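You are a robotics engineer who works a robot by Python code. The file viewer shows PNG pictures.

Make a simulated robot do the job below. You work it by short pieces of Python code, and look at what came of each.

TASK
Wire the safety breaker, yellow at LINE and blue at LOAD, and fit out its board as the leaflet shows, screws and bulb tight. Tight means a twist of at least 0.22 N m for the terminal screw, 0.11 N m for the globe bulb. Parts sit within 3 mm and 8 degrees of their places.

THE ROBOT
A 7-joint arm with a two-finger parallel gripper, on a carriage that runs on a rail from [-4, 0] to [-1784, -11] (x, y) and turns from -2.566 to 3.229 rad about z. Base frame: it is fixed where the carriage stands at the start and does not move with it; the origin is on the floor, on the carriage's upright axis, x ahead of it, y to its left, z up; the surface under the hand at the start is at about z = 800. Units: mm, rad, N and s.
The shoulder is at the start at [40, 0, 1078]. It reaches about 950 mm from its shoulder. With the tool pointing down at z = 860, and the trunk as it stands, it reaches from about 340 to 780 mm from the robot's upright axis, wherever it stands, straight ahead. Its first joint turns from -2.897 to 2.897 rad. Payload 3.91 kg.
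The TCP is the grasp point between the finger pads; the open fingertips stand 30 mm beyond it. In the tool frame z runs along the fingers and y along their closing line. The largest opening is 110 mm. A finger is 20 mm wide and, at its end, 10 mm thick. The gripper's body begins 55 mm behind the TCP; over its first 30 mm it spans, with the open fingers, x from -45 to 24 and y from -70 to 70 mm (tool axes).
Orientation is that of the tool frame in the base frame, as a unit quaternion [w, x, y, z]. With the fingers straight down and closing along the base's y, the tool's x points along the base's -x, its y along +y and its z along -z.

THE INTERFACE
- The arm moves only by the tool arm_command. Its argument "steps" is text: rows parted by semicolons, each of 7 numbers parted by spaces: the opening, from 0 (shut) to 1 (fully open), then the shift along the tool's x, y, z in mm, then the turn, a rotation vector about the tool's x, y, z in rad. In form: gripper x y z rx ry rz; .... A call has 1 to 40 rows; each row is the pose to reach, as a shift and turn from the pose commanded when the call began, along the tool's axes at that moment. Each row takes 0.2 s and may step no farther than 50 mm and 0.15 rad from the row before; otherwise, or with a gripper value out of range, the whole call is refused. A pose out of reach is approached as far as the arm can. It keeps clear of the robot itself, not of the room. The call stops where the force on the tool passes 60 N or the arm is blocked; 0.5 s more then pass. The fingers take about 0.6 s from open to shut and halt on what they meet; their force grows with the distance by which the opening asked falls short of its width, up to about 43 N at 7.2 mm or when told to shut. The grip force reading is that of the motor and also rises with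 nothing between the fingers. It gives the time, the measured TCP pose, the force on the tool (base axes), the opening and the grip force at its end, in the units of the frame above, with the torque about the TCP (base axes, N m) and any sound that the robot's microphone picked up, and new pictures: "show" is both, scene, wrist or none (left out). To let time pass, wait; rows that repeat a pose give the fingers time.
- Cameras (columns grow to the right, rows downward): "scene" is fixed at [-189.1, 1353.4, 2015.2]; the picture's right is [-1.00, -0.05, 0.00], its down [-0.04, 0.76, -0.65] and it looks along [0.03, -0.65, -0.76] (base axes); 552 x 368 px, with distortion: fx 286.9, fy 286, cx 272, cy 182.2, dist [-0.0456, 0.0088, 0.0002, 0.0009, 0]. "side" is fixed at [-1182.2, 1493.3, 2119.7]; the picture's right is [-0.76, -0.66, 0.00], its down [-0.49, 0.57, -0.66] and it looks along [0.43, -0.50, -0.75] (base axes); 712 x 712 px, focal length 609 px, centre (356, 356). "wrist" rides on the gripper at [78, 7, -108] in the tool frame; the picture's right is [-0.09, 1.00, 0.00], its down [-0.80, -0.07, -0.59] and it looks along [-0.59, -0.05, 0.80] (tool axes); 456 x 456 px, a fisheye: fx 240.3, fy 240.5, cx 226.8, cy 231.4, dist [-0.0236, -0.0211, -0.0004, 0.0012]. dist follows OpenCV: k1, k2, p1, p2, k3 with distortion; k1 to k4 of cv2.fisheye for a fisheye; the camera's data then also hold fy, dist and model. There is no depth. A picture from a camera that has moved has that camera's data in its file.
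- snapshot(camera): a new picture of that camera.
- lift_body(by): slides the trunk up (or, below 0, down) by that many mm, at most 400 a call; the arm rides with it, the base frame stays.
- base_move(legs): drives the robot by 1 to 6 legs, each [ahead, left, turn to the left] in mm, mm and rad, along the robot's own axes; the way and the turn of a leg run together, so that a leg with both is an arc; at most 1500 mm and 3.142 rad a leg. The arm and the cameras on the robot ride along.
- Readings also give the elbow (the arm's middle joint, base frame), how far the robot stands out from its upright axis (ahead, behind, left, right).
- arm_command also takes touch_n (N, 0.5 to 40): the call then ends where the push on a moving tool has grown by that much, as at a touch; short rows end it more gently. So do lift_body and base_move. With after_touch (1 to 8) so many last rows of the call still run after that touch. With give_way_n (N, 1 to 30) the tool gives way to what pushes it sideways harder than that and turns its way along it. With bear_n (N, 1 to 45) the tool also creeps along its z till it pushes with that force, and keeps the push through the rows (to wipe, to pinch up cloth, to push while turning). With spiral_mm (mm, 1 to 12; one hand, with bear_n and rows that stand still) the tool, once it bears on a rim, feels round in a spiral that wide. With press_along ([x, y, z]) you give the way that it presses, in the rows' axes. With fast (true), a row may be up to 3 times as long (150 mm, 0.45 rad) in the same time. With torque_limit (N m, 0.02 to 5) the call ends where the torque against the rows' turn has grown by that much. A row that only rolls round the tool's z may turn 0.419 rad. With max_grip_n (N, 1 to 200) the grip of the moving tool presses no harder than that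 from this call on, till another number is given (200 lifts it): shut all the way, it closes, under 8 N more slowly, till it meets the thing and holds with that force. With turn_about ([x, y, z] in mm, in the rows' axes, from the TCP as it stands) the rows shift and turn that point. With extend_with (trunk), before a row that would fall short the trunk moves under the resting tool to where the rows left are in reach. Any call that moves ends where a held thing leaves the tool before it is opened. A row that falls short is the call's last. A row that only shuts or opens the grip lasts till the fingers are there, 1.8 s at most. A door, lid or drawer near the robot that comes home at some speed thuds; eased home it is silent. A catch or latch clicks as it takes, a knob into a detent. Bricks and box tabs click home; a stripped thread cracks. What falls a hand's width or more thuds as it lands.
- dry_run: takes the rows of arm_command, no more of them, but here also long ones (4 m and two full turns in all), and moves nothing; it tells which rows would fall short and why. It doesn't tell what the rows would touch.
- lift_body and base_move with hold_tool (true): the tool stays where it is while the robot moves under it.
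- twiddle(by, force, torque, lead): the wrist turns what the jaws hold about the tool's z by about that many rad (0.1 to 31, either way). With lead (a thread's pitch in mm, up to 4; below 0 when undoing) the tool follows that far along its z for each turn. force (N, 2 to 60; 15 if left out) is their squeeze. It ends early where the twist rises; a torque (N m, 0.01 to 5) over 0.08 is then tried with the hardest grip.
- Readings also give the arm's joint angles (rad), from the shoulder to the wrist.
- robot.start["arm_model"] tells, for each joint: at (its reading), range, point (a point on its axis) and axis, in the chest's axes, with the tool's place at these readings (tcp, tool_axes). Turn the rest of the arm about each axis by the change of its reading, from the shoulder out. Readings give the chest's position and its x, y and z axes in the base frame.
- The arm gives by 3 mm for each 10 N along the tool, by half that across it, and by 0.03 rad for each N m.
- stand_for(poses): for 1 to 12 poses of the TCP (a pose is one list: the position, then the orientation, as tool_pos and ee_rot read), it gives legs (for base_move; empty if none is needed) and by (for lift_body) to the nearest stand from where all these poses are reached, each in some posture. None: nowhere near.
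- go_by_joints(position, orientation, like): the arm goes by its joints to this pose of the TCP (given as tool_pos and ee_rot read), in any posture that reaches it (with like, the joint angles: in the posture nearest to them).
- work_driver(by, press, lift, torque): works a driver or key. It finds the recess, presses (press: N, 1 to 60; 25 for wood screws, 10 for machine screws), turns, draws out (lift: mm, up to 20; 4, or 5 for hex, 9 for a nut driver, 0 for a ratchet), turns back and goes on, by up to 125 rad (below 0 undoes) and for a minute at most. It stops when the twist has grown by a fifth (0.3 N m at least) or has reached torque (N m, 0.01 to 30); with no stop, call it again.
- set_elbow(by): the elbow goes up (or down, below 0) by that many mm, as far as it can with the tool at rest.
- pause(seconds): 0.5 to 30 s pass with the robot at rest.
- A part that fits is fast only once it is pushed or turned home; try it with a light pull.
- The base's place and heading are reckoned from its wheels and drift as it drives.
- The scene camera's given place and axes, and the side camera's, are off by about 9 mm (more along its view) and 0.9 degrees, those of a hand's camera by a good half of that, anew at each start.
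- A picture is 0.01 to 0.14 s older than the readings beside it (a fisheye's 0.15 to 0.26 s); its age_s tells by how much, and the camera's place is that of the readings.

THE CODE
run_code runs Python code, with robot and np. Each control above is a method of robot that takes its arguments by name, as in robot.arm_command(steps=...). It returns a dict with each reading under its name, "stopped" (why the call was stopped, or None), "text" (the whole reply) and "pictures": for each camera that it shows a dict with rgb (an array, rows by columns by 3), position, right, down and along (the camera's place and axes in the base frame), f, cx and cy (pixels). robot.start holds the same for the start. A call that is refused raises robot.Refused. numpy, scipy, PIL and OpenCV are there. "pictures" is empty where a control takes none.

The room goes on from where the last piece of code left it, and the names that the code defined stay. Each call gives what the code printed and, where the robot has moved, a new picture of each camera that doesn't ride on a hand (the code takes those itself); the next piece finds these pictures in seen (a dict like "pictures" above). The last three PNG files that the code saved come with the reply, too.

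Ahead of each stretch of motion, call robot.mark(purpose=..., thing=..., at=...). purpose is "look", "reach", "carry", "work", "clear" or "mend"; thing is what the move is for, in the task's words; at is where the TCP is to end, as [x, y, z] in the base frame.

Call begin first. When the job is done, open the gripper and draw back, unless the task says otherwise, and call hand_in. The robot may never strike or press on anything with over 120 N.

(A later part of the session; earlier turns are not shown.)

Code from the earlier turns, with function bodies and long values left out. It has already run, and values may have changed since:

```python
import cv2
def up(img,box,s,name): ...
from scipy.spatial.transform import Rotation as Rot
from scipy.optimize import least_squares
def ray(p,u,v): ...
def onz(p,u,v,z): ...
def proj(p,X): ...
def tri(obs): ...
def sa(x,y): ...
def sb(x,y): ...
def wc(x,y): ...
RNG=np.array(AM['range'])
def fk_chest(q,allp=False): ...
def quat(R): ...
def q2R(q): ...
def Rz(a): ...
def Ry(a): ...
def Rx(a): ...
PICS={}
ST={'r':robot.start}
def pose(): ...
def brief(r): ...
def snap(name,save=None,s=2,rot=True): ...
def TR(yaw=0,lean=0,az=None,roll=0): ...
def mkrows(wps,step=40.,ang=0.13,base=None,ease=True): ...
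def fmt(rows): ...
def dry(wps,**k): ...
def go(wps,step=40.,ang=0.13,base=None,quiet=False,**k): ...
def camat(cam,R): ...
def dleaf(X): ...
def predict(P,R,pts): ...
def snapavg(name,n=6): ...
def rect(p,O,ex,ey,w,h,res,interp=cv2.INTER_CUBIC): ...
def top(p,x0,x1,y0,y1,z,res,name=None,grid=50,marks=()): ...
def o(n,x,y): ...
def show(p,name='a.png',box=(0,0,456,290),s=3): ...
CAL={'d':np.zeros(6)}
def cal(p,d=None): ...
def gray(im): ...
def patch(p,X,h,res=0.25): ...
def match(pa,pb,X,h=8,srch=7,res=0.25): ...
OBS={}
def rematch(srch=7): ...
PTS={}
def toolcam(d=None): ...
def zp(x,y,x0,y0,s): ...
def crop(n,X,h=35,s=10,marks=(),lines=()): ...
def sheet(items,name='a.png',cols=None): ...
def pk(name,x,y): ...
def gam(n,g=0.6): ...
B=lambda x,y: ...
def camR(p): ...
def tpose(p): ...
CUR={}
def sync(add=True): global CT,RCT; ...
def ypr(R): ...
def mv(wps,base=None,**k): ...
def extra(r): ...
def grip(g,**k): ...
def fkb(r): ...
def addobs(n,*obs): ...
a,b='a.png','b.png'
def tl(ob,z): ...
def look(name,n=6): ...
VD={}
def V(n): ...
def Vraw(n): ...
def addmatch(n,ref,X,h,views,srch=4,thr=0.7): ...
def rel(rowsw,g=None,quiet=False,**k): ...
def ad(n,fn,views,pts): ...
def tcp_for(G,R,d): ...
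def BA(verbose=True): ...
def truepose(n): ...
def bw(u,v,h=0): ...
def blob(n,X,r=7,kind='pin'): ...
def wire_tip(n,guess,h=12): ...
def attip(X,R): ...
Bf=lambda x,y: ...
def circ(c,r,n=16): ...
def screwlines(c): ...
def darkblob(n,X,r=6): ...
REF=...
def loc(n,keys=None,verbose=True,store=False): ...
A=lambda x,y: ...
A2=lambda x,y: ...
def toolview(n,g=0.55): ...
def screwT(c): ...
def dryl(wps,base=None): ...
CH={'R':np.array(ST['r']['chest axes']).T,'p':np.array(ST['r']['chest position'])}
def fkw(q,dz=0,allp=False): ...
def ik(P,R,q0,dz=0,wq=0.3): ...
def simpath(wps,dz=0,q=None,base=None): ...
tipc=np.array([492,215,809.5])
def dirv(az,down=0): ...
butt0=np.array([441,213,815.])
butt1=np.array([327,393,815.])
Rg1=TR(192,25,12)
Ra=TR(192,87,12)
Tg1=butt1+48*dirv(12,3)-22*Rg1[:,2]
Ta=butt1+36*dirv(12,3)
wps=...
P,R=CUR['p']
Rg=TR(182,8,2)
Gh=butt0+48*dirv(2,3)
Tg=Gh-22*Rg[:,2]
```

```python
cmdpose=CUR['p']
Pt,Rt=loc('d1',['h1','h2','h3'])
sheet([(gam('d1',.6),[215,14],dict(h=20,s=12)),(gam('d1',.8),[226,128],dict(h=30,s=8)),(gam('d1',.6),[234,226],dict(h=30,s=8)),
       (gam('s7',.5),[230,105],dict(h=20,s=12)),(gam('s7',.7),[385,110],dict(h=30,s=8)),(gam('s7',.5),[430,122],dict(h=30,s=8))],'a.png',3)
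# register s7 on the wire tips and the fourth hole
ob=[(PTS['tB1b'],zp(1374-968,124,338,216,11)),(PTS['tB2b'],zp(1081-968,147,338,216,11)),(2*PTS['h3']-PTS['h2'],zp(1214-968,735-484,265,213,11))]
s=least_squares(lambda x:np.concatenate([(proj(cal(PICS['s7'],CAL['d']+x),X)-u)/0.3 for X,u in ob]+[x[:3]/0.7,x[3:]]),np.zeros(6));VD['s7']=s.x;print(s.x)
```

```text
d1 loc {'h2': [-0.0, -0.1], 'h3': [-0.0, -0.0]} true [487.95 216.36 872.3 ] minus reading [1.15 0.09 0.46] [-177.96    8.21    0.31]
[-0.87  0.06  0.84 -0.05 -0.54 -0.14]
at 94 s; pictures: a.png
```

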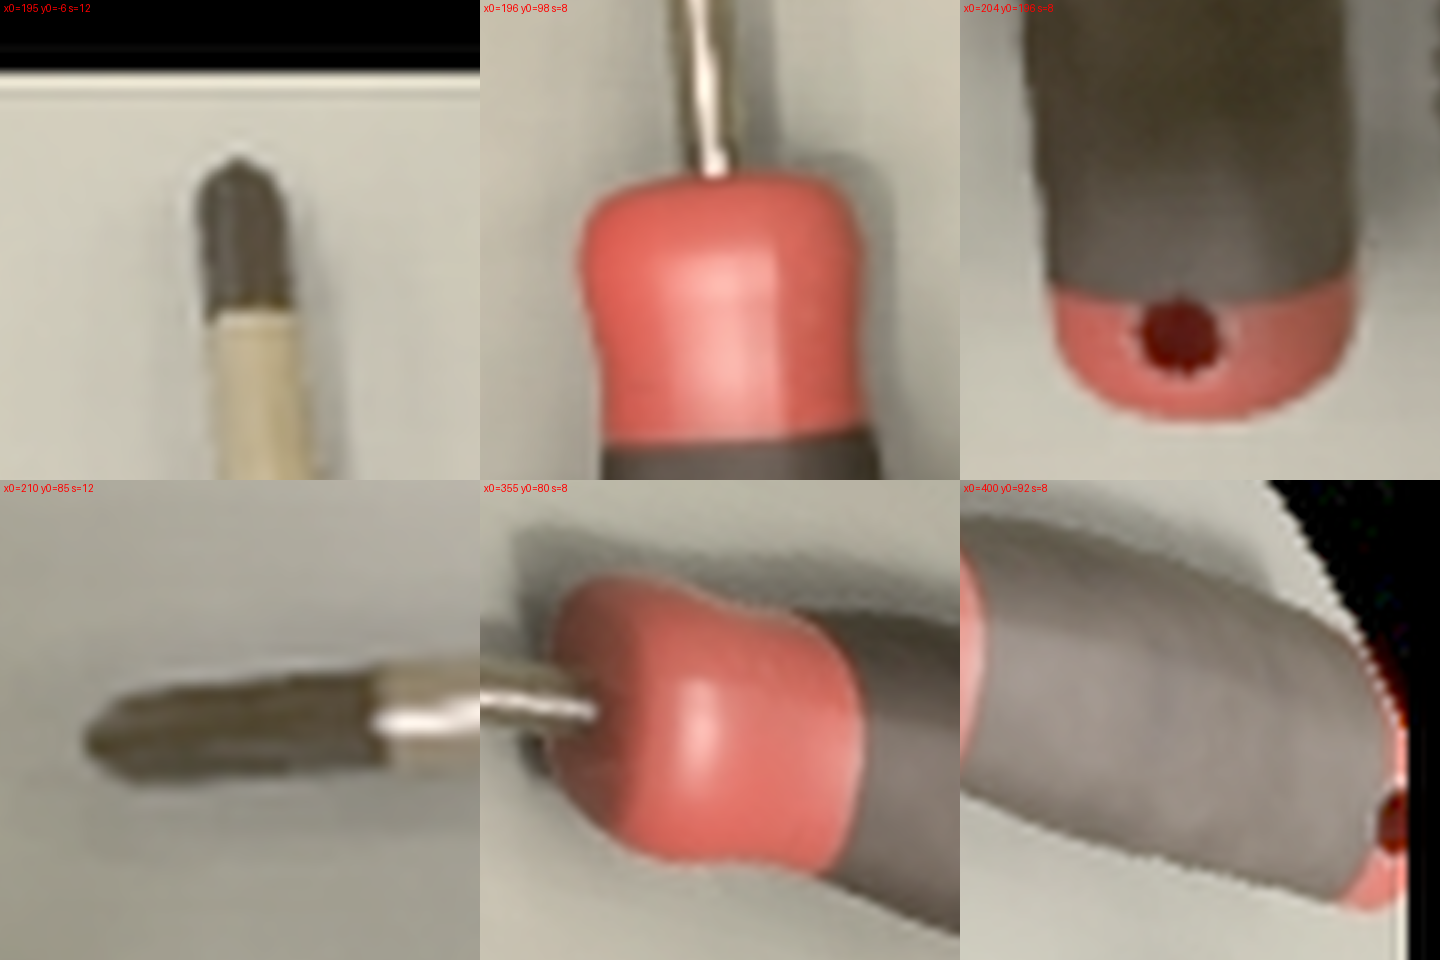

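```python
A=lambda x,y:pk('a.png',x,y)
tip,e=tri([A(238,159),A(85,745)]);print('tip',tip,e)
dk,e=tri([A(252,312),A(376,720)]);print('dark end (top of shaft)',dk,e)
jn,e=tri([A(716,177),A(592,712)]);print('junction',jn,e)
rb,e=tri([A(738,440),A(864,735)]);print('red/black top',rb,e)
ho,e=tri([A(1182,336),A(1398,825)]);print('hole',ho,e)
def cyl(n,pl,pr,z):
    a_,b_=onz(*A(*pl),z),onz(*A(*pr),z);print(n,(a_+b_)/2,np.linalg.norm(a_-b_))
cyl('collar',(579,262),(864,250),811);cyl('neck',(601,444),(868,425),812);cyl('barrel',(1025,50),(1346,30),813.5);cyl('butt',(1048,280),(1358,268),815)
```

```text
tip [644.8  219.66 806.25] [[0.4, 0.0], [-0.0, 0.5]]
dark end (top of shaft) [629.7  219.09 808.17] [[0.5, 0.0], [-0.0, 0.5]]
junction [543.05 215.48 814.18] [[0.4, 0.0], [-0.1, 0.4]]
red/black top [519.87 212.65 825.55] [[3.0, 0.1], [-0.3, 2.7]]
hole [457.05 214.13 833.25] [[0.6, 0.0], [-0.1, 0.5]]
collar [535.57 215.69 811.  ] 26.251323568286292
neck [518.44 215.2  812.  ] 25.004295502518318
barrel [479.53 213.32 813.5 ] 31.91348879690365
butt [454.03 212.34 815.  ] 32.329398303152914
at 94 s; pictures: none, as the robot has not moved
```

```python
butt0=np.array([441,211.8,816.2]);d0=dirv(2.2,2.8)
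Rg=TR(182.2,8,2.2);Gh=butt0+47*d0;Tg=Gh-21*Rg[:,2]
mv([(Tg+[0,0,15],Rg),(Tg,Rg,None,15)])
grip(0.15)
p=look('d2');Pt,Rt=loc('d2',['h1','h2','h3'])
print('in hand butt',Rt.T@(butt0-Pt),'dir',Rt.T@d0*100)
BT=Rt.T@(butt0-Pt);DT=Rt.T@d0
butt1=np.array([327,393,816.2]);R1_=Rz(np.radians(9.8))@Rt;T1=butt1-R1_@BT
robot.mark(purpose='carry',thing='screwdriver',at=T1.tolist())
mv([(Pt+[-5,2,30],Rt,None,30),((Pt+T1)/2+[0,0,42],Rz(np.radians(5))@Rt),(T1+[4,-6,28],R1_),(T1+[0,0,5],R1_,None,12)])
p=look('d3');Pt,Rt=loc('d3',['ear','cFR','lpin','LAMP','LOAD','cNR','rA','rB']);show(V('d3'))
print('butt',Pt+Rt@BT,'tip',Pt+Rt@(BT+204.2*DT))
```

```text
t 94.5 P [484.07 212.42 833.02] err [-0.92 -1.07 -1.68] rot err [ 4.11  5.21 -0.89] ypr [-177.87    7.71    3.97] F [-0.3, -0.5, -0.8] T [0.01, 0.02, -0.02] w 46.8 gf 0.0
t 95.0 P [484.14 212.2  832.74] ypr [-177.84    7.71    4.08] F [-0.1, 0.1, 0.3] T [0.0, 0.07, -0.01] w 32.6 gf 43.0
  > mean force: [-0.47, -0.07, 0.03]
d2 loc {} true [484.13 212.21 832.76] minus reading [-0.  0.  0.] [-177.84    7.71    4.21]
in hand butt [-44.94  -1.16  10.64] dir [98.32 -0.01 18.23]
t 98.1 P [369.56 400.17 837.98] err [ 0.13 -0.57  0.22] rot err [-1.1  -1.41  2.15] ypr [-167.91    7.77   13.55] F [0.9, -0.7, -0.2] T [0.0, 0.03, -0.04] w 32.6 gf 43.0
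d3 loc {'ear': [0.2, 0.0], 'LAMP': [0.0, 0.2], 'LOAD': [-0.0, 0.1], 'cNR': [-0.1, -0.6], 'rB': [-0.5, 0.1]} true [369.52 400.51 838.65] minus reading [-0.19  0.65  0.56] [-167.92    7.75   13.69]
butt [327.12 392.67 822.06] tip [526.55 435.47 812.24]
at 99 s; pictures: scene, side, a.png
```

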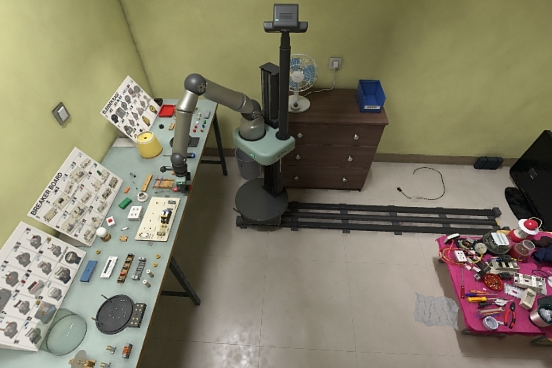

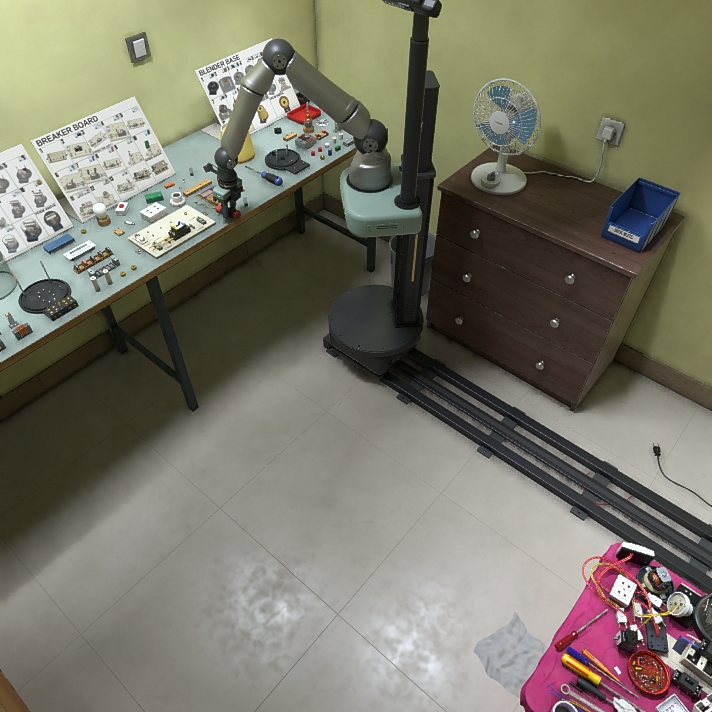

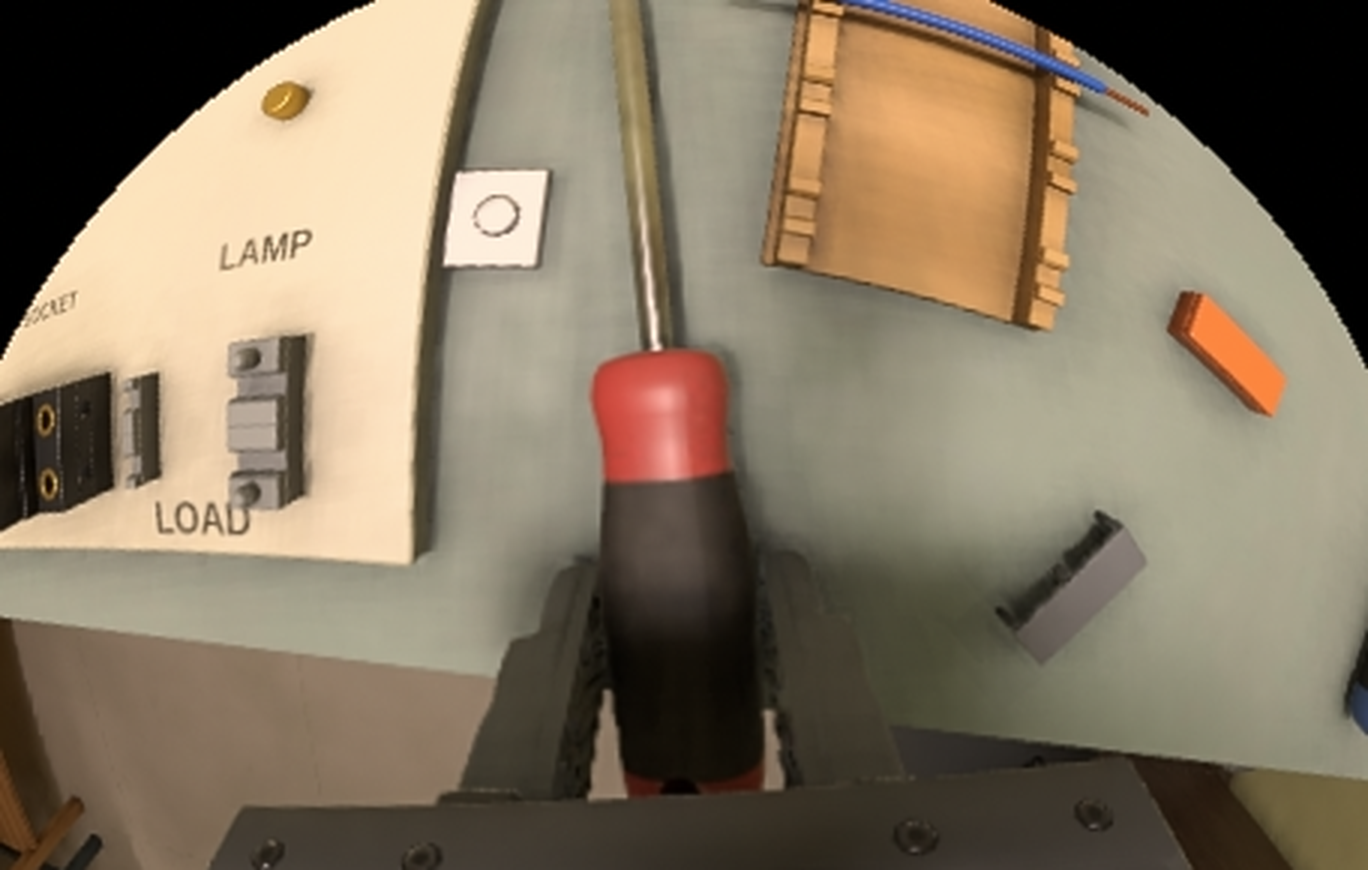

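```python
mv([(Pt+[0,0,-8],Rt,None,2)],touch_n=2.5)
grip(0.385)
p=look('d4');Pt,Rt=loc('d4',['ear','cFR','lpin','LAMP','LOAD','cNR','rA','rB'])
def shaftline(n,a_,b_,r=6):
    """centre line of the bright/dark shaft between two 3D guesses; returns rays"""
    p=V(n);out=[]
    for t in np.linspace(0,1,8):
        X=a_*(1-t)+b_*t;d=(b_-a_)/np.linalg.norm(b_-a_);w_=np.cross(d,X-p['position']);w_/=np.linalg.norm(w_)
        ss=np.arange(-r,r+.01,0.1);prof=[]
        for k in(-1.5,0,1.5):
            uv=proj(p,X+k*d+ss[:,None]*w_).astype(np.float32);prof.append(cv2.remap(p['rgb'],uv[None,:,0],uv[None,:,1],cv2.INTER_CUBIC)[0].astype(float))
        out.append((X,w_,np.mean(prof,0)))
    return ss,out
top(V('d4'),330,520,360,460,811,0.2,'a.png',grid=10,marks=[butt1+s_*dirv(12,2.8) for s_ in(20,50,80,102,130,160)])
```

```text
t 100.0 P [368.72 400.66 834.09] err [-0.8   0.15  3.44] rot err [0.35 1.59 1.38] ypr [-167.84    7.67   14.07] F [-0.4, -0.6, -0.4] T [0.0, 0.01, -0.01] w 32.6 gf 42.9
  STOP: stopped in row 4: the force on the tool changed by as much as was asked; the commanded pose now lies on the row's line, as far along as the tool got
  > stopped in row 4: the force on the tool changed by as much as was asked; the commanded pose now lies on the row's line, as far along as the tool got
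t 100.6 P [368.72 400.65 834.09] ypr [-167.84    7.67   14.07] F [-0.1, 0.4, 0.2] T [-0.04, -0.02, 0.0] w 42.4 gf 0.1
  > mean force: [-0.31, 0.17, -0.19]
d4 loc {'ear': [0.3, 0.1], 'LAMP': [0.1, 0.1], 'LOAD': [0.0, -0.0], 'cNR': [-0.1, -0.5], 'rB': [-0.5, 0.1]} true [369.65 400.37 833.8 ] minus reading [ 1.02 -0.28 -0.27] [-167.85    7.68   14.05]
at 101 s; pictures: scene, side, a.png
```

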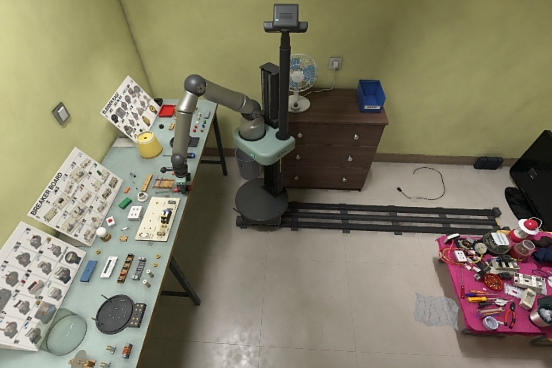

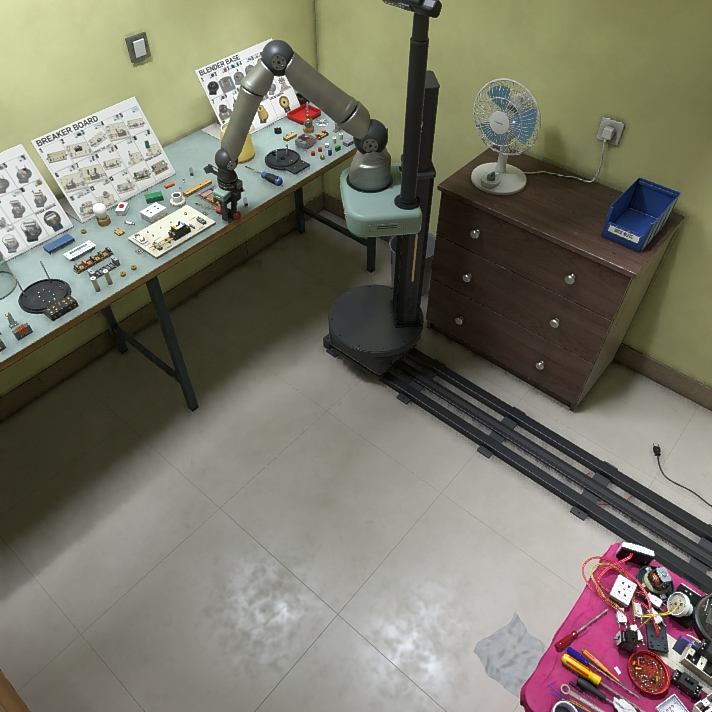

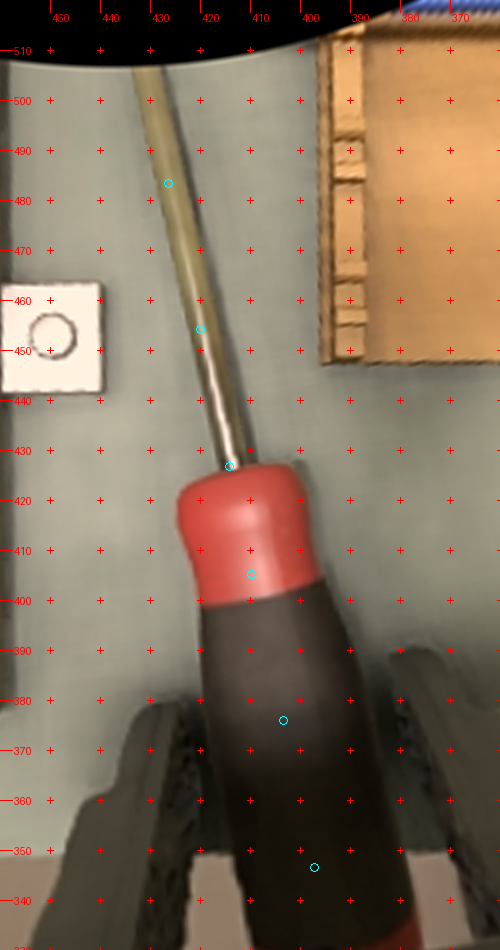

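```python
butt1=np.array([327.4,389.8,816.4]);AZ=13.0;d1=dirv(AZ,2.8)
def swing(th,butt,az,hold=36.):
    R=TR(180+az,th,az);f=(th-8)/(87.2-8);s_=48.5+(hold+30-48.5)*f
    tipc=butt+s_*dirv(az,2.8);tipc[2]=tipc[2]-(1-np.sin(np.radians(th)))/(1-np.sin(np.radians(8)))*9.5+2.0*np.sin(np.pi*f)
    return tipc-30*R[:,2],R
wps=[swing(th,butt1,AZ)+(0.42,) for th in np.linspace(8,87.2,12)[1:]]
for w_ in wps[::2]:print(w_[0],(w_[0]+30*w_[1][:,2]-10*w_[1][:,0])[2])
robot.mark(purpose='reach',thing='screwdriver',at=wps[-1][0].tolist())
rows,_=mkrows(wps,base=CUR['p']);print(robot.dry_run(steps=fmt(rows))['text'])
```

```text
[368.48 399.29 835.32] 803.7522371417258
[364.81 398.44 835.81] 804.7849128148667
[362.04 397.8  833.83] 805.3055477896398
[360.54 397.45 829.39] 805.1524452135196
[360.61 397.47 822.79] 804.366300747363
[362.44 397.89 814.63] 803.1746784705722
every row is in reach
at 101 s; pictures: scene, side
```

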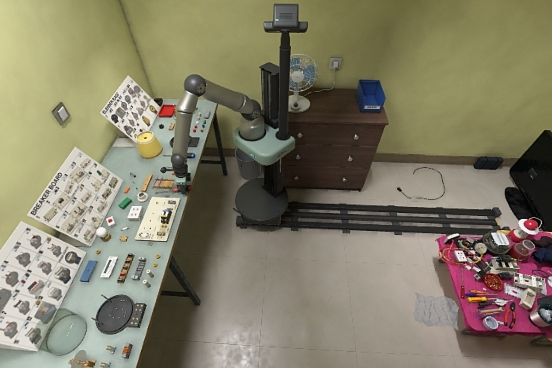

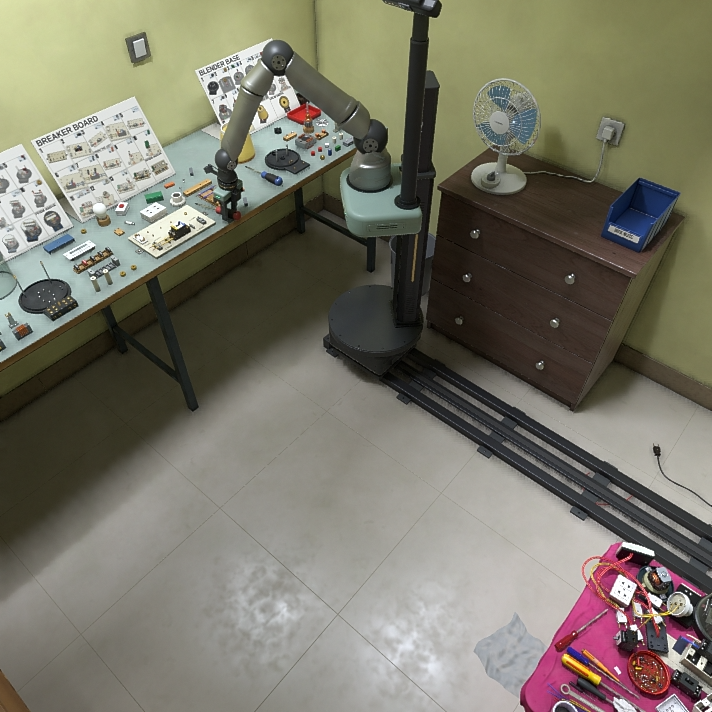

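```python
ths=np.linspace(8,87.2,19)[1:]
wps=[(swing(th,butt1,AZ)[0]+[0,0,2.5*np.sin(np.pi*(th-8)/79.2)],swing(th,butt1,AZ)[1],0.48) for th in ths]
mv(wps,touch_n=8)
p=look('d5');print(ST['r']['joint angles'],ST['r']['elbow']);Pt,Rt=loc('d5',['ear','cFR','lpin','LAMP','LOAD','cNR']);show(V('d5'))
```

```text
t 105.7 P [362.08 398.35 814.46] err [-0.35  0.46 -0.17] rot err [-5.16 -4.91  0.44] ypr [-166.64   87.41   13.01] F [0.8, -0.2, -0.5] T [0.02, 0.0, 0.0] w 52.7 gf 0.0
[-0.476, 1.199, -0.134, 2.107, -2.122, 1.497, 0.195] [125.1, 386.1, 1180.0]
d5 loc {'cNR': [-0.1, 0.1]} true [361.08 399.08 813.61] minus reading [-1.03  0.69 -0.75] [-166.59   87.34   13.02]
at 106 s; pictures: scene, side, a.png
```

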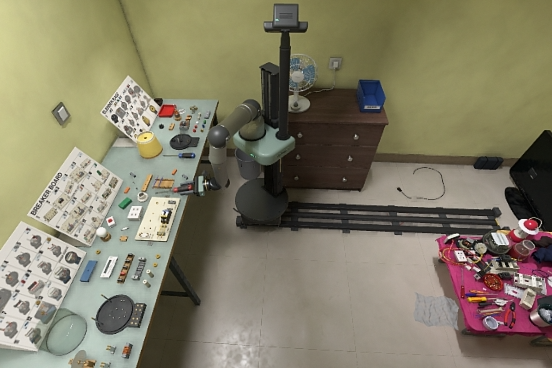

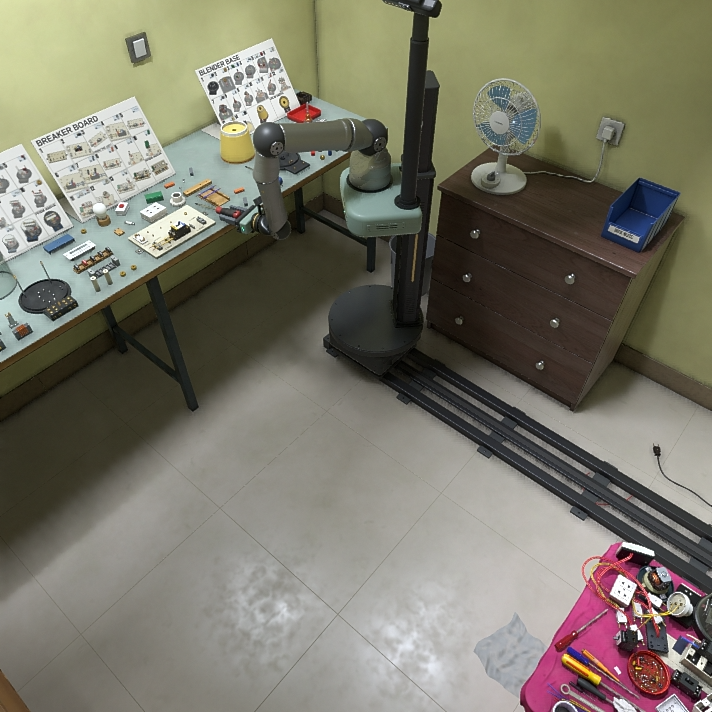

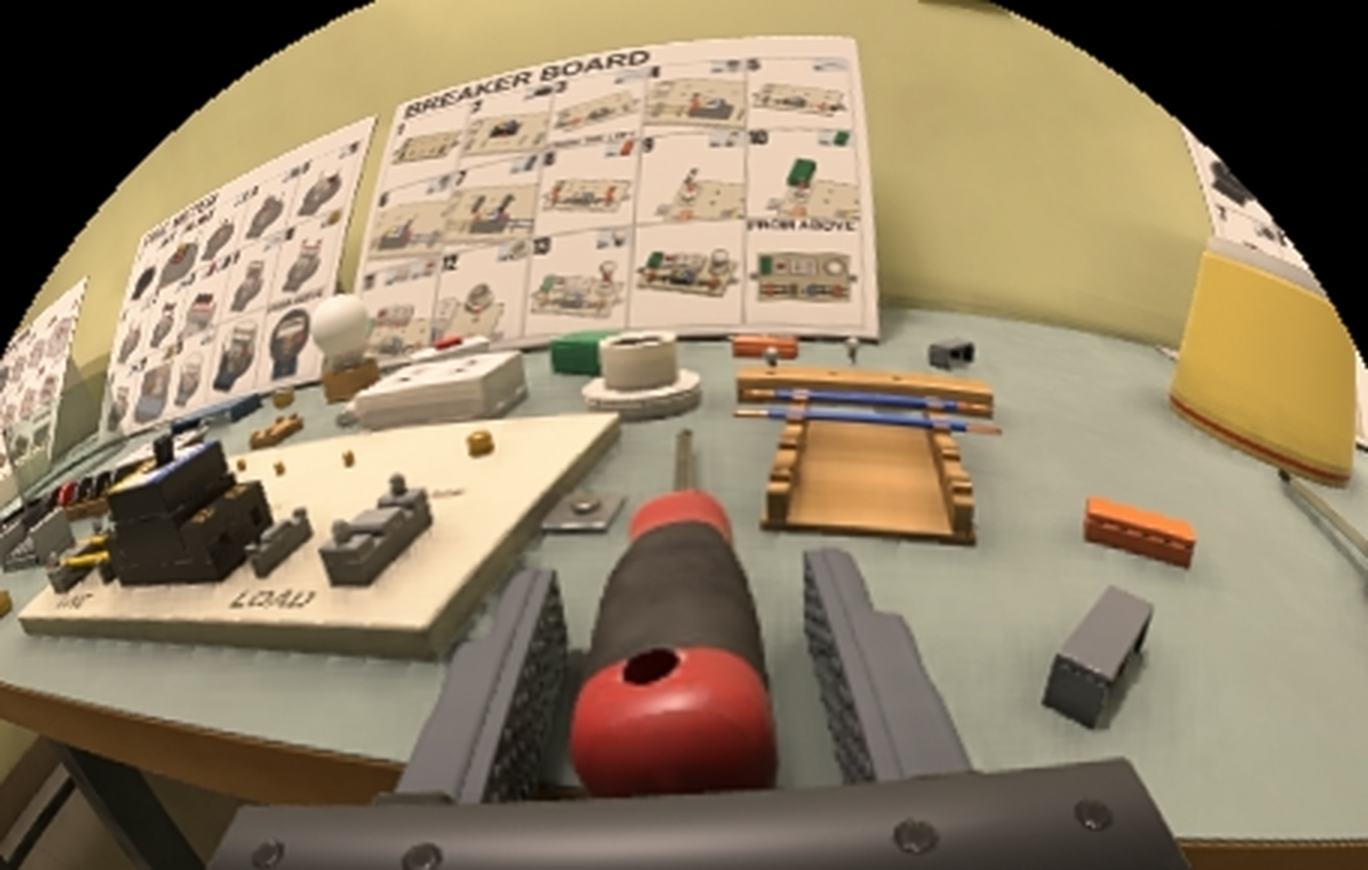

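```python
VD['d5']=np.zeros(6)
ks=['cNR','cFR','lpin','ear','s1','s2','tB1a','tB1b','tB2b','cp1','cp2','cNL']
sheet([(gam('d5',.8),PTS[k],dict(h=10,s=16,marks=[PTS[k]])) for k in ks],'a.png',4)
ax=[butt1+s_*d1 for s_ in(0,16,102,190,204.2)]
def ring3(c,d,r,n=20):
    u=np.cross(d,[0,0,1.]) if abs(d[2])<0.9 else np.cross(d,[1.,0,0]);u/=np.linalg.norm(u);v=np.cross(d,u);return [c+r*(np.cos(t)*u+np.sin(t)*v) for t in np.linspace(0,2*np.pi,n+1)]
PROF=[(8,15.3),(16,16.2),(40,16.2),(78,12.5),(95,13.1),(110,3),(190,3)]
def drv(b_,d):return [ring3(b_+s_*d,d,r) for s_,r in PROF]+[[b_,b_+204.2*d]]
sheet([(gam('d5',.8),[226,203],dict(h=66,s=6,lines=drv(butt1,d1))),(gam('d5',.8),[228,152],dict(h=18,s=22,marks=ax))],'b.png')
```

```text
at 106 s; pictures: a.png, b.png
```

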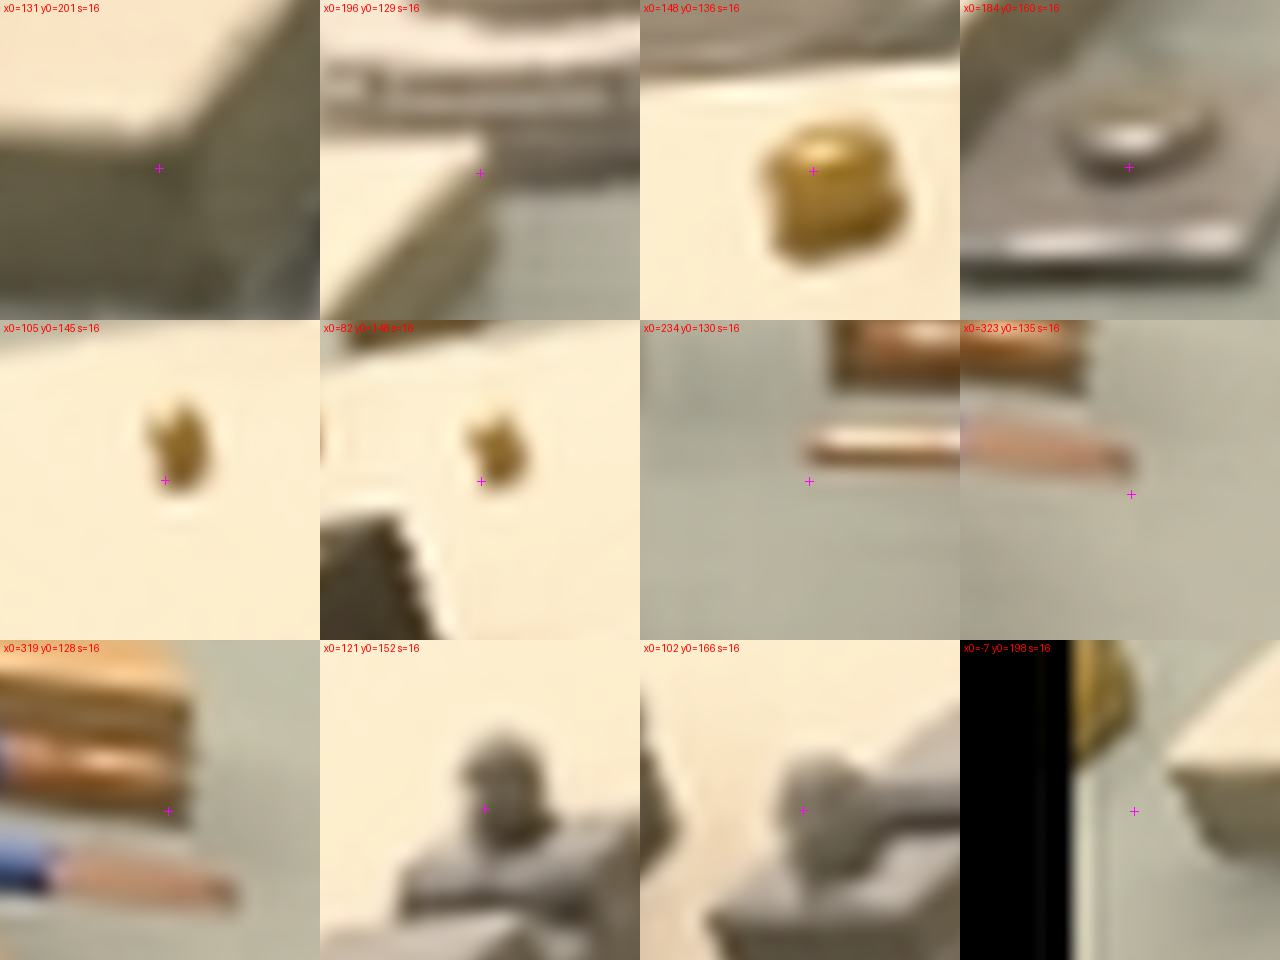

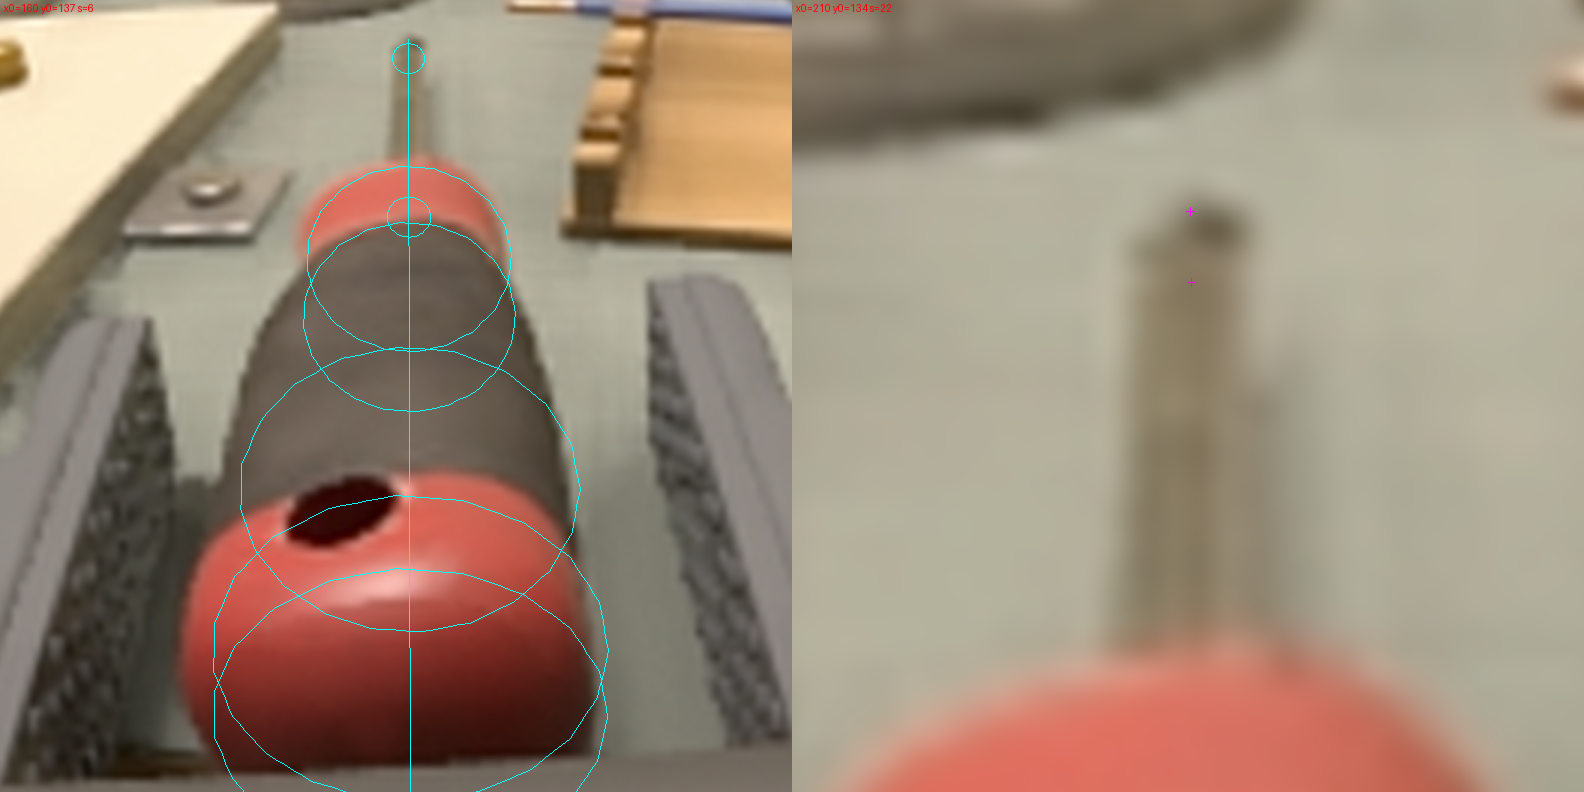

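```python
addobs('cNR',(a,185,143));addobs('cFR',(a,490,139));addobs('lpin',(a,826,153));addobs('ear',(a,1138,122))
addobs('s1',(a,179,447));addobs('s2',(a,498,451));addobs('tB1a',(a,809,448));addobs('tB1b',(a,1131,460));addobs('cNL',(a,1165,765))
del OBS['lpin']['d5']
for k,h in(('ear',6),('LAMP',11),('LOAD',8),('cNR',4)):addmatch(k,REF[k][0],None,h,['d3','d4'],3,0.8)
for k in('h2','h3'):OBS[k]['d1']=darkblob('d1',PTS[k])
OBS['tB1b']['s7']=ob[0][1];OBS['tB2b']['s7']=ob[1][1]
old={k:v.copy() for k,v in PTS.items()}
BA()
for k in('cNR','cFR','cNL','s1','s2','l1','rA','rB','tB1a','tB1b','h2','ear','LAMP'):print(k,PTS[k],PTS[k]-old[k])
Pt,Rt=truepose('d5');print(Pt,ypr(Rt))
```

```text
Traceback (most recent call last):
  File "code76", line 2, in <module>
    addobs('cNR',(a,185,143));addobs('cFR',(a,490,139));addobs('lpin',(a,826,153));addobs('ear',(a,1138,122))
    ~~~~~~^^^^^^^^^^^^^^^^^^^
  File "code20", line 6, in addobs
    if ox<=x<ox+sz[0] and oy<=y<oy+sz[1]:OBS[n][v]=zp(x-ox,y-oy,x0,y0,s)
                                         ~~~~~~^^^
TypeError: unhashable type: 'dict'
at 106 s; pictures: none, as the robot has not moved
```

```python
v4=['d5']*12
ad('cNR',a,v4,[(185,143)]);ad('cFR',a,v4,[(490,139)]);ad('ear',a,v4,[(1138,122)])
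ad('s1',a,v4,[(179,447)]);ad('s2',a,v4,[(498,451)]);ad('tB1a',a,v4,[(809,448)]);ad('tB1b',a,v4,[(1131,460)]);ad('cNL',a,v4,[(1165,765)])
for k,h in(('ear',6),('LAMP',11),('LOAD',8),('cNR',4)):addmatch(k,REF[k][0],None,h,['d3','d4'],3,0.8)
for k in('h2','h3'):OBS[k]['d1']=darkblob('d1',PTS[k])
OBS['tB1b']['s7']=ob[0][1];OBS['tB2b']['s7']=ob[1][1]
old={k:v.copy() for k,v in PTS.items()}
BA()
for k in('cNR','cFR','cNL','s1','s2','l1','rA','rB','tB1a','tB1b','h2','ear','LAMP'):print(k,PTS[k],PTS[k]-old[k])
Pt,Rt=truepose('d5');print(Pt,ypr(Rt))
```

```text
ear d3 0.77 d4 0.78
LAMP d3 0.97 d4 0.96
LOAD d3 0.89 d4 0.90
cNR d3 0.84 d4 0.86
d [-0.15  2.52 -1.16  0.91  0.29 -8.32] sd [0.25 0.31 0.45 1.55 1.3  1.15] finger [9.06 1.09] cost 69.4
   b1 [-1.21  0.57 -0.72 -2.69 -5.37  5.18]
   b2 [ 0.4   0.55  0.11  0.85  0.07 -2.09]
   b3 [ 0.4   1.93  0.39  0.77  0.82 -0.41]
   b4 [ 0.74  0.93  0.56 -0.15  0.93 -0.47]
   b5 [-0.52 -0.2   0.06  0.14 -0.21 -0.04]
   b6 [-0.23 -0.08 -0.45  0.22 -0.36  0.16]
   b7 [ 0.53  0.32  0.21 -0.19  0.21  0.22]
   b8 [-0.59  0.03 -0.32 -0.05 -0.66  0.09]
   d0 [-0.37 -0.   -0.65  0.04 -0.49 -0.12]
   d1 [-0.07 -0.2  -0.25  0.23 -0.19  0.09]
   d3 [-0.39  0.27  0.1  -0.05 -0.05 -0.6 ]
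   d4 [ 0.56 -0.96  0.28  0.38  0.45  0.03]
   d5 [ 0.02  0.57 -0.51 -1.45  0.1   0.44]
   o1 [ 0.65  0.3   0.76 -1.88  2.99  0.54]
   o2 [ 0.19 -0.58  0.47 -0.62  0.6   0.31]
   s1 [-0.16  0.78 -0.35 -0.35 -0.46  0.18]
   s3 [ 0.54 -0.09  0.62  0.04  0.35  0.28]
   s7 [-0.2   0.06  0.14 -0.04 -0.21  0.05]
   s9 [-0.16 -0.61  0.12  0.39  0.03  0.09]
   w1 [-0.27 -0.18  0.27  0.2   0.41 -0.76]
   w3 [ 0.15  0.27 -0.11 -0.15 -0.25  0.19]
rms px 0.15
   ('tY1a', 'b4') [-0.76 -0.13]
   ('cNR', 'd5') [-0.68 -0.57]
   ('ft', (-1, 1, 54.95)) [ 0.04 -0.9 ]
cNR [374.05 463.1  811.07] [-0.45 -0.14  0.39]
cFR [532.99 464.37 811.1 ] [ 0.09 -0.29  0.66]
cNL [372.17 723.39 810.74] [-0.65  2.38 -0.58]
s1 [487.76 571.63 814.62] [ 0.29 -0.21  0.73]
s2 [487.53 615.54 814.62] [ 0.44 -0.01  0.67]
l1 [502.35 659.58 814.65] [ 0.18 -0.86  1.88]
rA [416.35 564.65 834.37] [ 0.09 -0.33  1.44]
rB [399.3  564.38 834.95] [ 0.08 -0.38  1.6 ]
tB1a [516.38 413.75 815.68] [-0.06 -0.14  0.42]
tB1b [516.93 314.04 816.03] [-0.24 -0.42 -0.18]
h2 [596.77 379.19 813.67] [-0.62 -0.43  1.65]
ear [453.63 451.57 805.51] [-0.16 -0.16  0.46]
LAMP [448.69 505.51 811.82] [ 0.03 -0.4   1.31]
[361.26 398.17 814.07] [-166.63   87.27   13.  ]
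at 106 s; pictures: none, as the robot has not moved
```

```python
Bf=lambda x,y:pk('b.png',x,y)[1:]
tipuv=Bf(1200,203)
print('old tip',tri([(V('d1'),*zp(238,159,195,-6,12)),(V('s7'),*zp(85,745-480,210,85,12))]),'junction',tri([(V('d1'),*zp(716-480,177,196,98,8)),(V('s7'),*zp(592-480,712-480,355,80,8))]))
for z in(806,807,808):print('tip',onz(V('d5'),*tipuv,z))
# butt: left and right extremes
for z in (816.5,817.5):
    L_,R_=onz(V('d5'),*Bf(180,650),z),onz(V('d5'),*Bf(597,690),z);print('butt',L_,R_,(L_+R_)/2,np.linalg.norm(L_-R_))
L_,R_=onz(V('d5'),*Bf(299,250),812.7),onz(V('d5'),*Bf(508,255),812.7);print('collar',L_,R_,(L_+R_)/2,np.linalg.norm(L_-R_))
butt1=np.array([327.0,391.3,817.5]);d1=dirv(12.3,2.8)
sheet([(gam('d5',.8),[226,203],dict(h=66,s=6,lines=drv(butt1,d1))),(gam('d4',.8),[220,135],dict(h=132,s=3,lines=drv(butt1,d1)))],'a.png')
```

```text
old tip (array([645.11, 219.7 , 805.05]), [[0.2, 0.0], [-0.0, 0.3]]) junction (array([542.21, 215.7 , 813.51]), [[0.2, 0.0], [-0.0, 0.2]])
tip [525.99 435.51 806.  ]
tip [522.99 434.75 807.  ]
tip [519.99 434.   808.  ]
butt [338.52 412.   816.5 ] [338.96 377.35 816.5 ] [338.74 394.67 816.5 ] 34.6488088332546
butt [337.5  411.44 817.5 ] [337.94 377.23 817.5 ] [337.72 394.34 817.5 ] 34.20893741936407
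collar [417.99 425.47 812.7 ] [418.73 398.13 812.7 ] [418.36 411.8  812.7 ] 27.349384607611892
at 106 s; pictures: a.png
```

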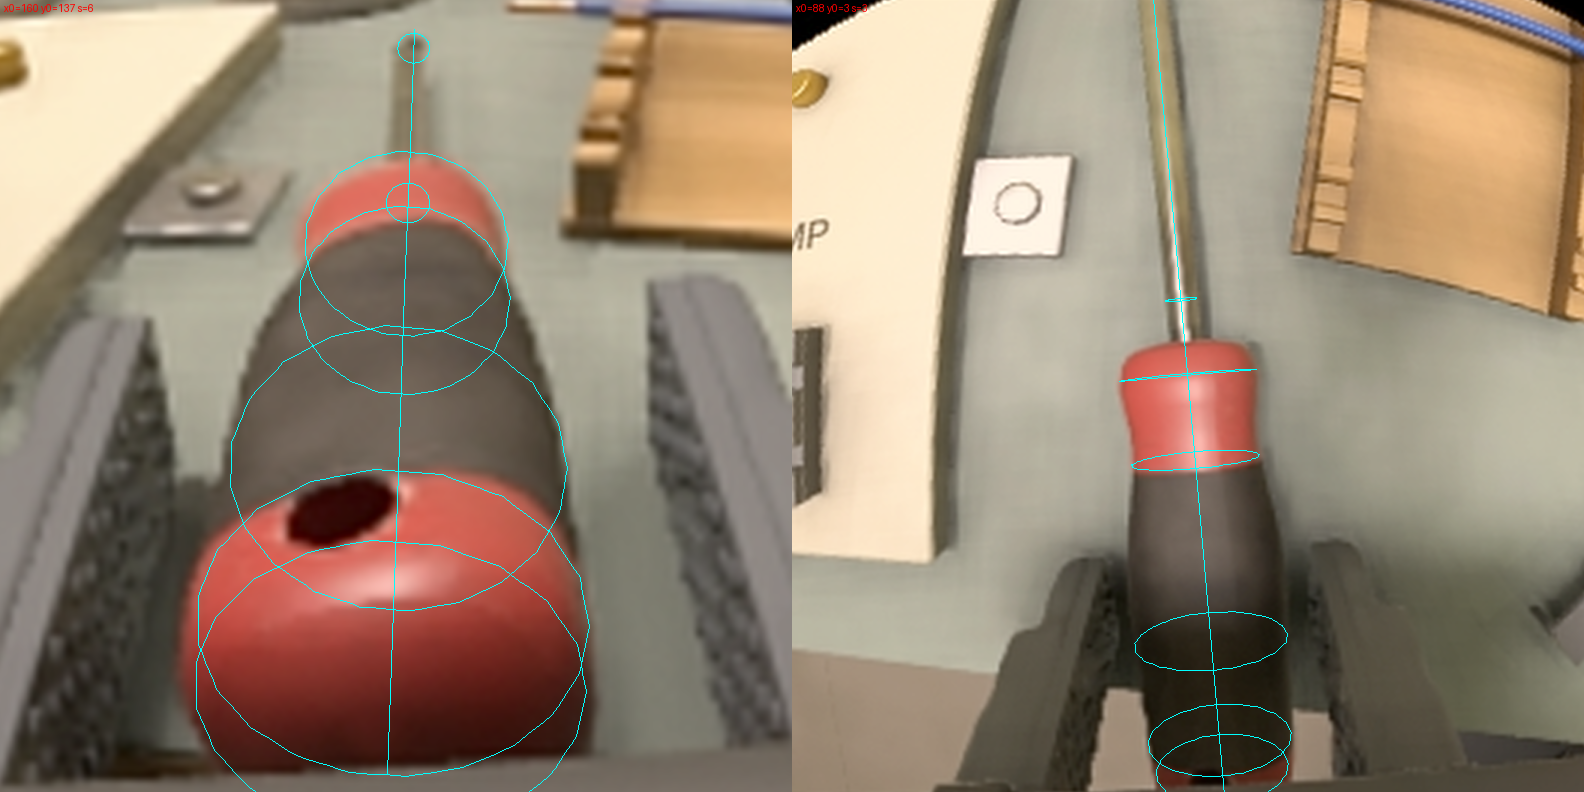

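```python
CUR['p']=truepose('d5')
butt1=np.array([327.0,391.8,816.9]);AZ=12.4;d1=dirv(AZ,3.1);Ra=TR(180+AZ,86.9,AZ);Ta=butt1+36*d1
mv([(Ta,Ra,0.4)])
grip(0.0,max_grip_n=200)
p=look('d6')
def loc_d(n):
    VD[n]=np.zeros(6);ob=[]
    for k in('cNR','cFR','s1','s2','tB1a','tB1b','cNL','ear'):
        u0=OBS[k]['d5'];c=proj(V(n),PTS[k]);h=7;A_=cv2.getRectSubPix(gray(PICS['d5']['rgb']),(2*h+1,2*h+1),tuple(map(float,u0)));B_=cv2.getRectSubPix(gray(PICS[n]['rgb']),(2*h+9,2*h+9),tuple(map(float,c)))
        A_=cv2.resize(A_,None,fx=5,fy=5,interpolation=cv2.INTER_CUBIC);B_=cv2.resize(B_,None,fx=5,fy=5,interpolation=cv2.INTER_CUBIC)
        m=cv2.matchTemplate(B_,A_,cv2.TM_CCOEFF_NORMED);_,s_,_,(i,j)=cv2.minMaxLoc(m)
        if s_>0.85:ob.append((k,c+np.array([i,j])/5-4))
    s=least_squares(lambda x:np.concatenate([(proj(cal(PICS[n],CAL['d']+x),PTS[k])-c)/0.3 for k,c in ob]+[x[:3]/0.7,x[3:]]),np.zeros(6),loss='soft_l1');VD[n]=s.x
    tp_=truepose(n);print(n,len(ob),'true',tp_[0],ypr(tp_[1]));CUR['p']=tp_;return tp_
Pt,Rt=loc_d('d6');print(ST['r']['text'].split('\n')[3:6])
Z=np.array([0,0,1.])
sheet([(toolview('d6',.8),[226,203],dict(h=66,s=6,lines=drv(-36*Z,Z))),(toolview('d6',.8),[228,152],dict(h=18,s=22,marks=[168.2*Z,154*Z]))],'a.png')
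```

```text
t 106.9 P [362.27 400.06 815.26] err [0.16 0.54 0.3 ] rot err [ 4.45 -0.49  1.08] ypr [-167.77   86.98   12.47] F [0.2, -0.2, 0.2] T [0.02, -0.03, -0.01] w 43.7 gf 0.1
t 107.5 P [362.9  399.26 815.14] ypr [-167.64   86.87   12.54] F [0.3, -0.1, -0.6] T [-0.03, 0.04, 0.0] w 32.7 gf 42.7
  > mean force: [0.05, -0.22, -0.05]
d6 8 true [362.1  399.05 815.16] [-167.67   86.79   12.52]
['wrist_force: [-0.4, -0.8, 0.3]', 'mean force: [0.65, 0.17, -0.25]', 'torque: [-0.03, 0.03, -0.01]']
at 108 s; pictures: scene, side, a.png
```

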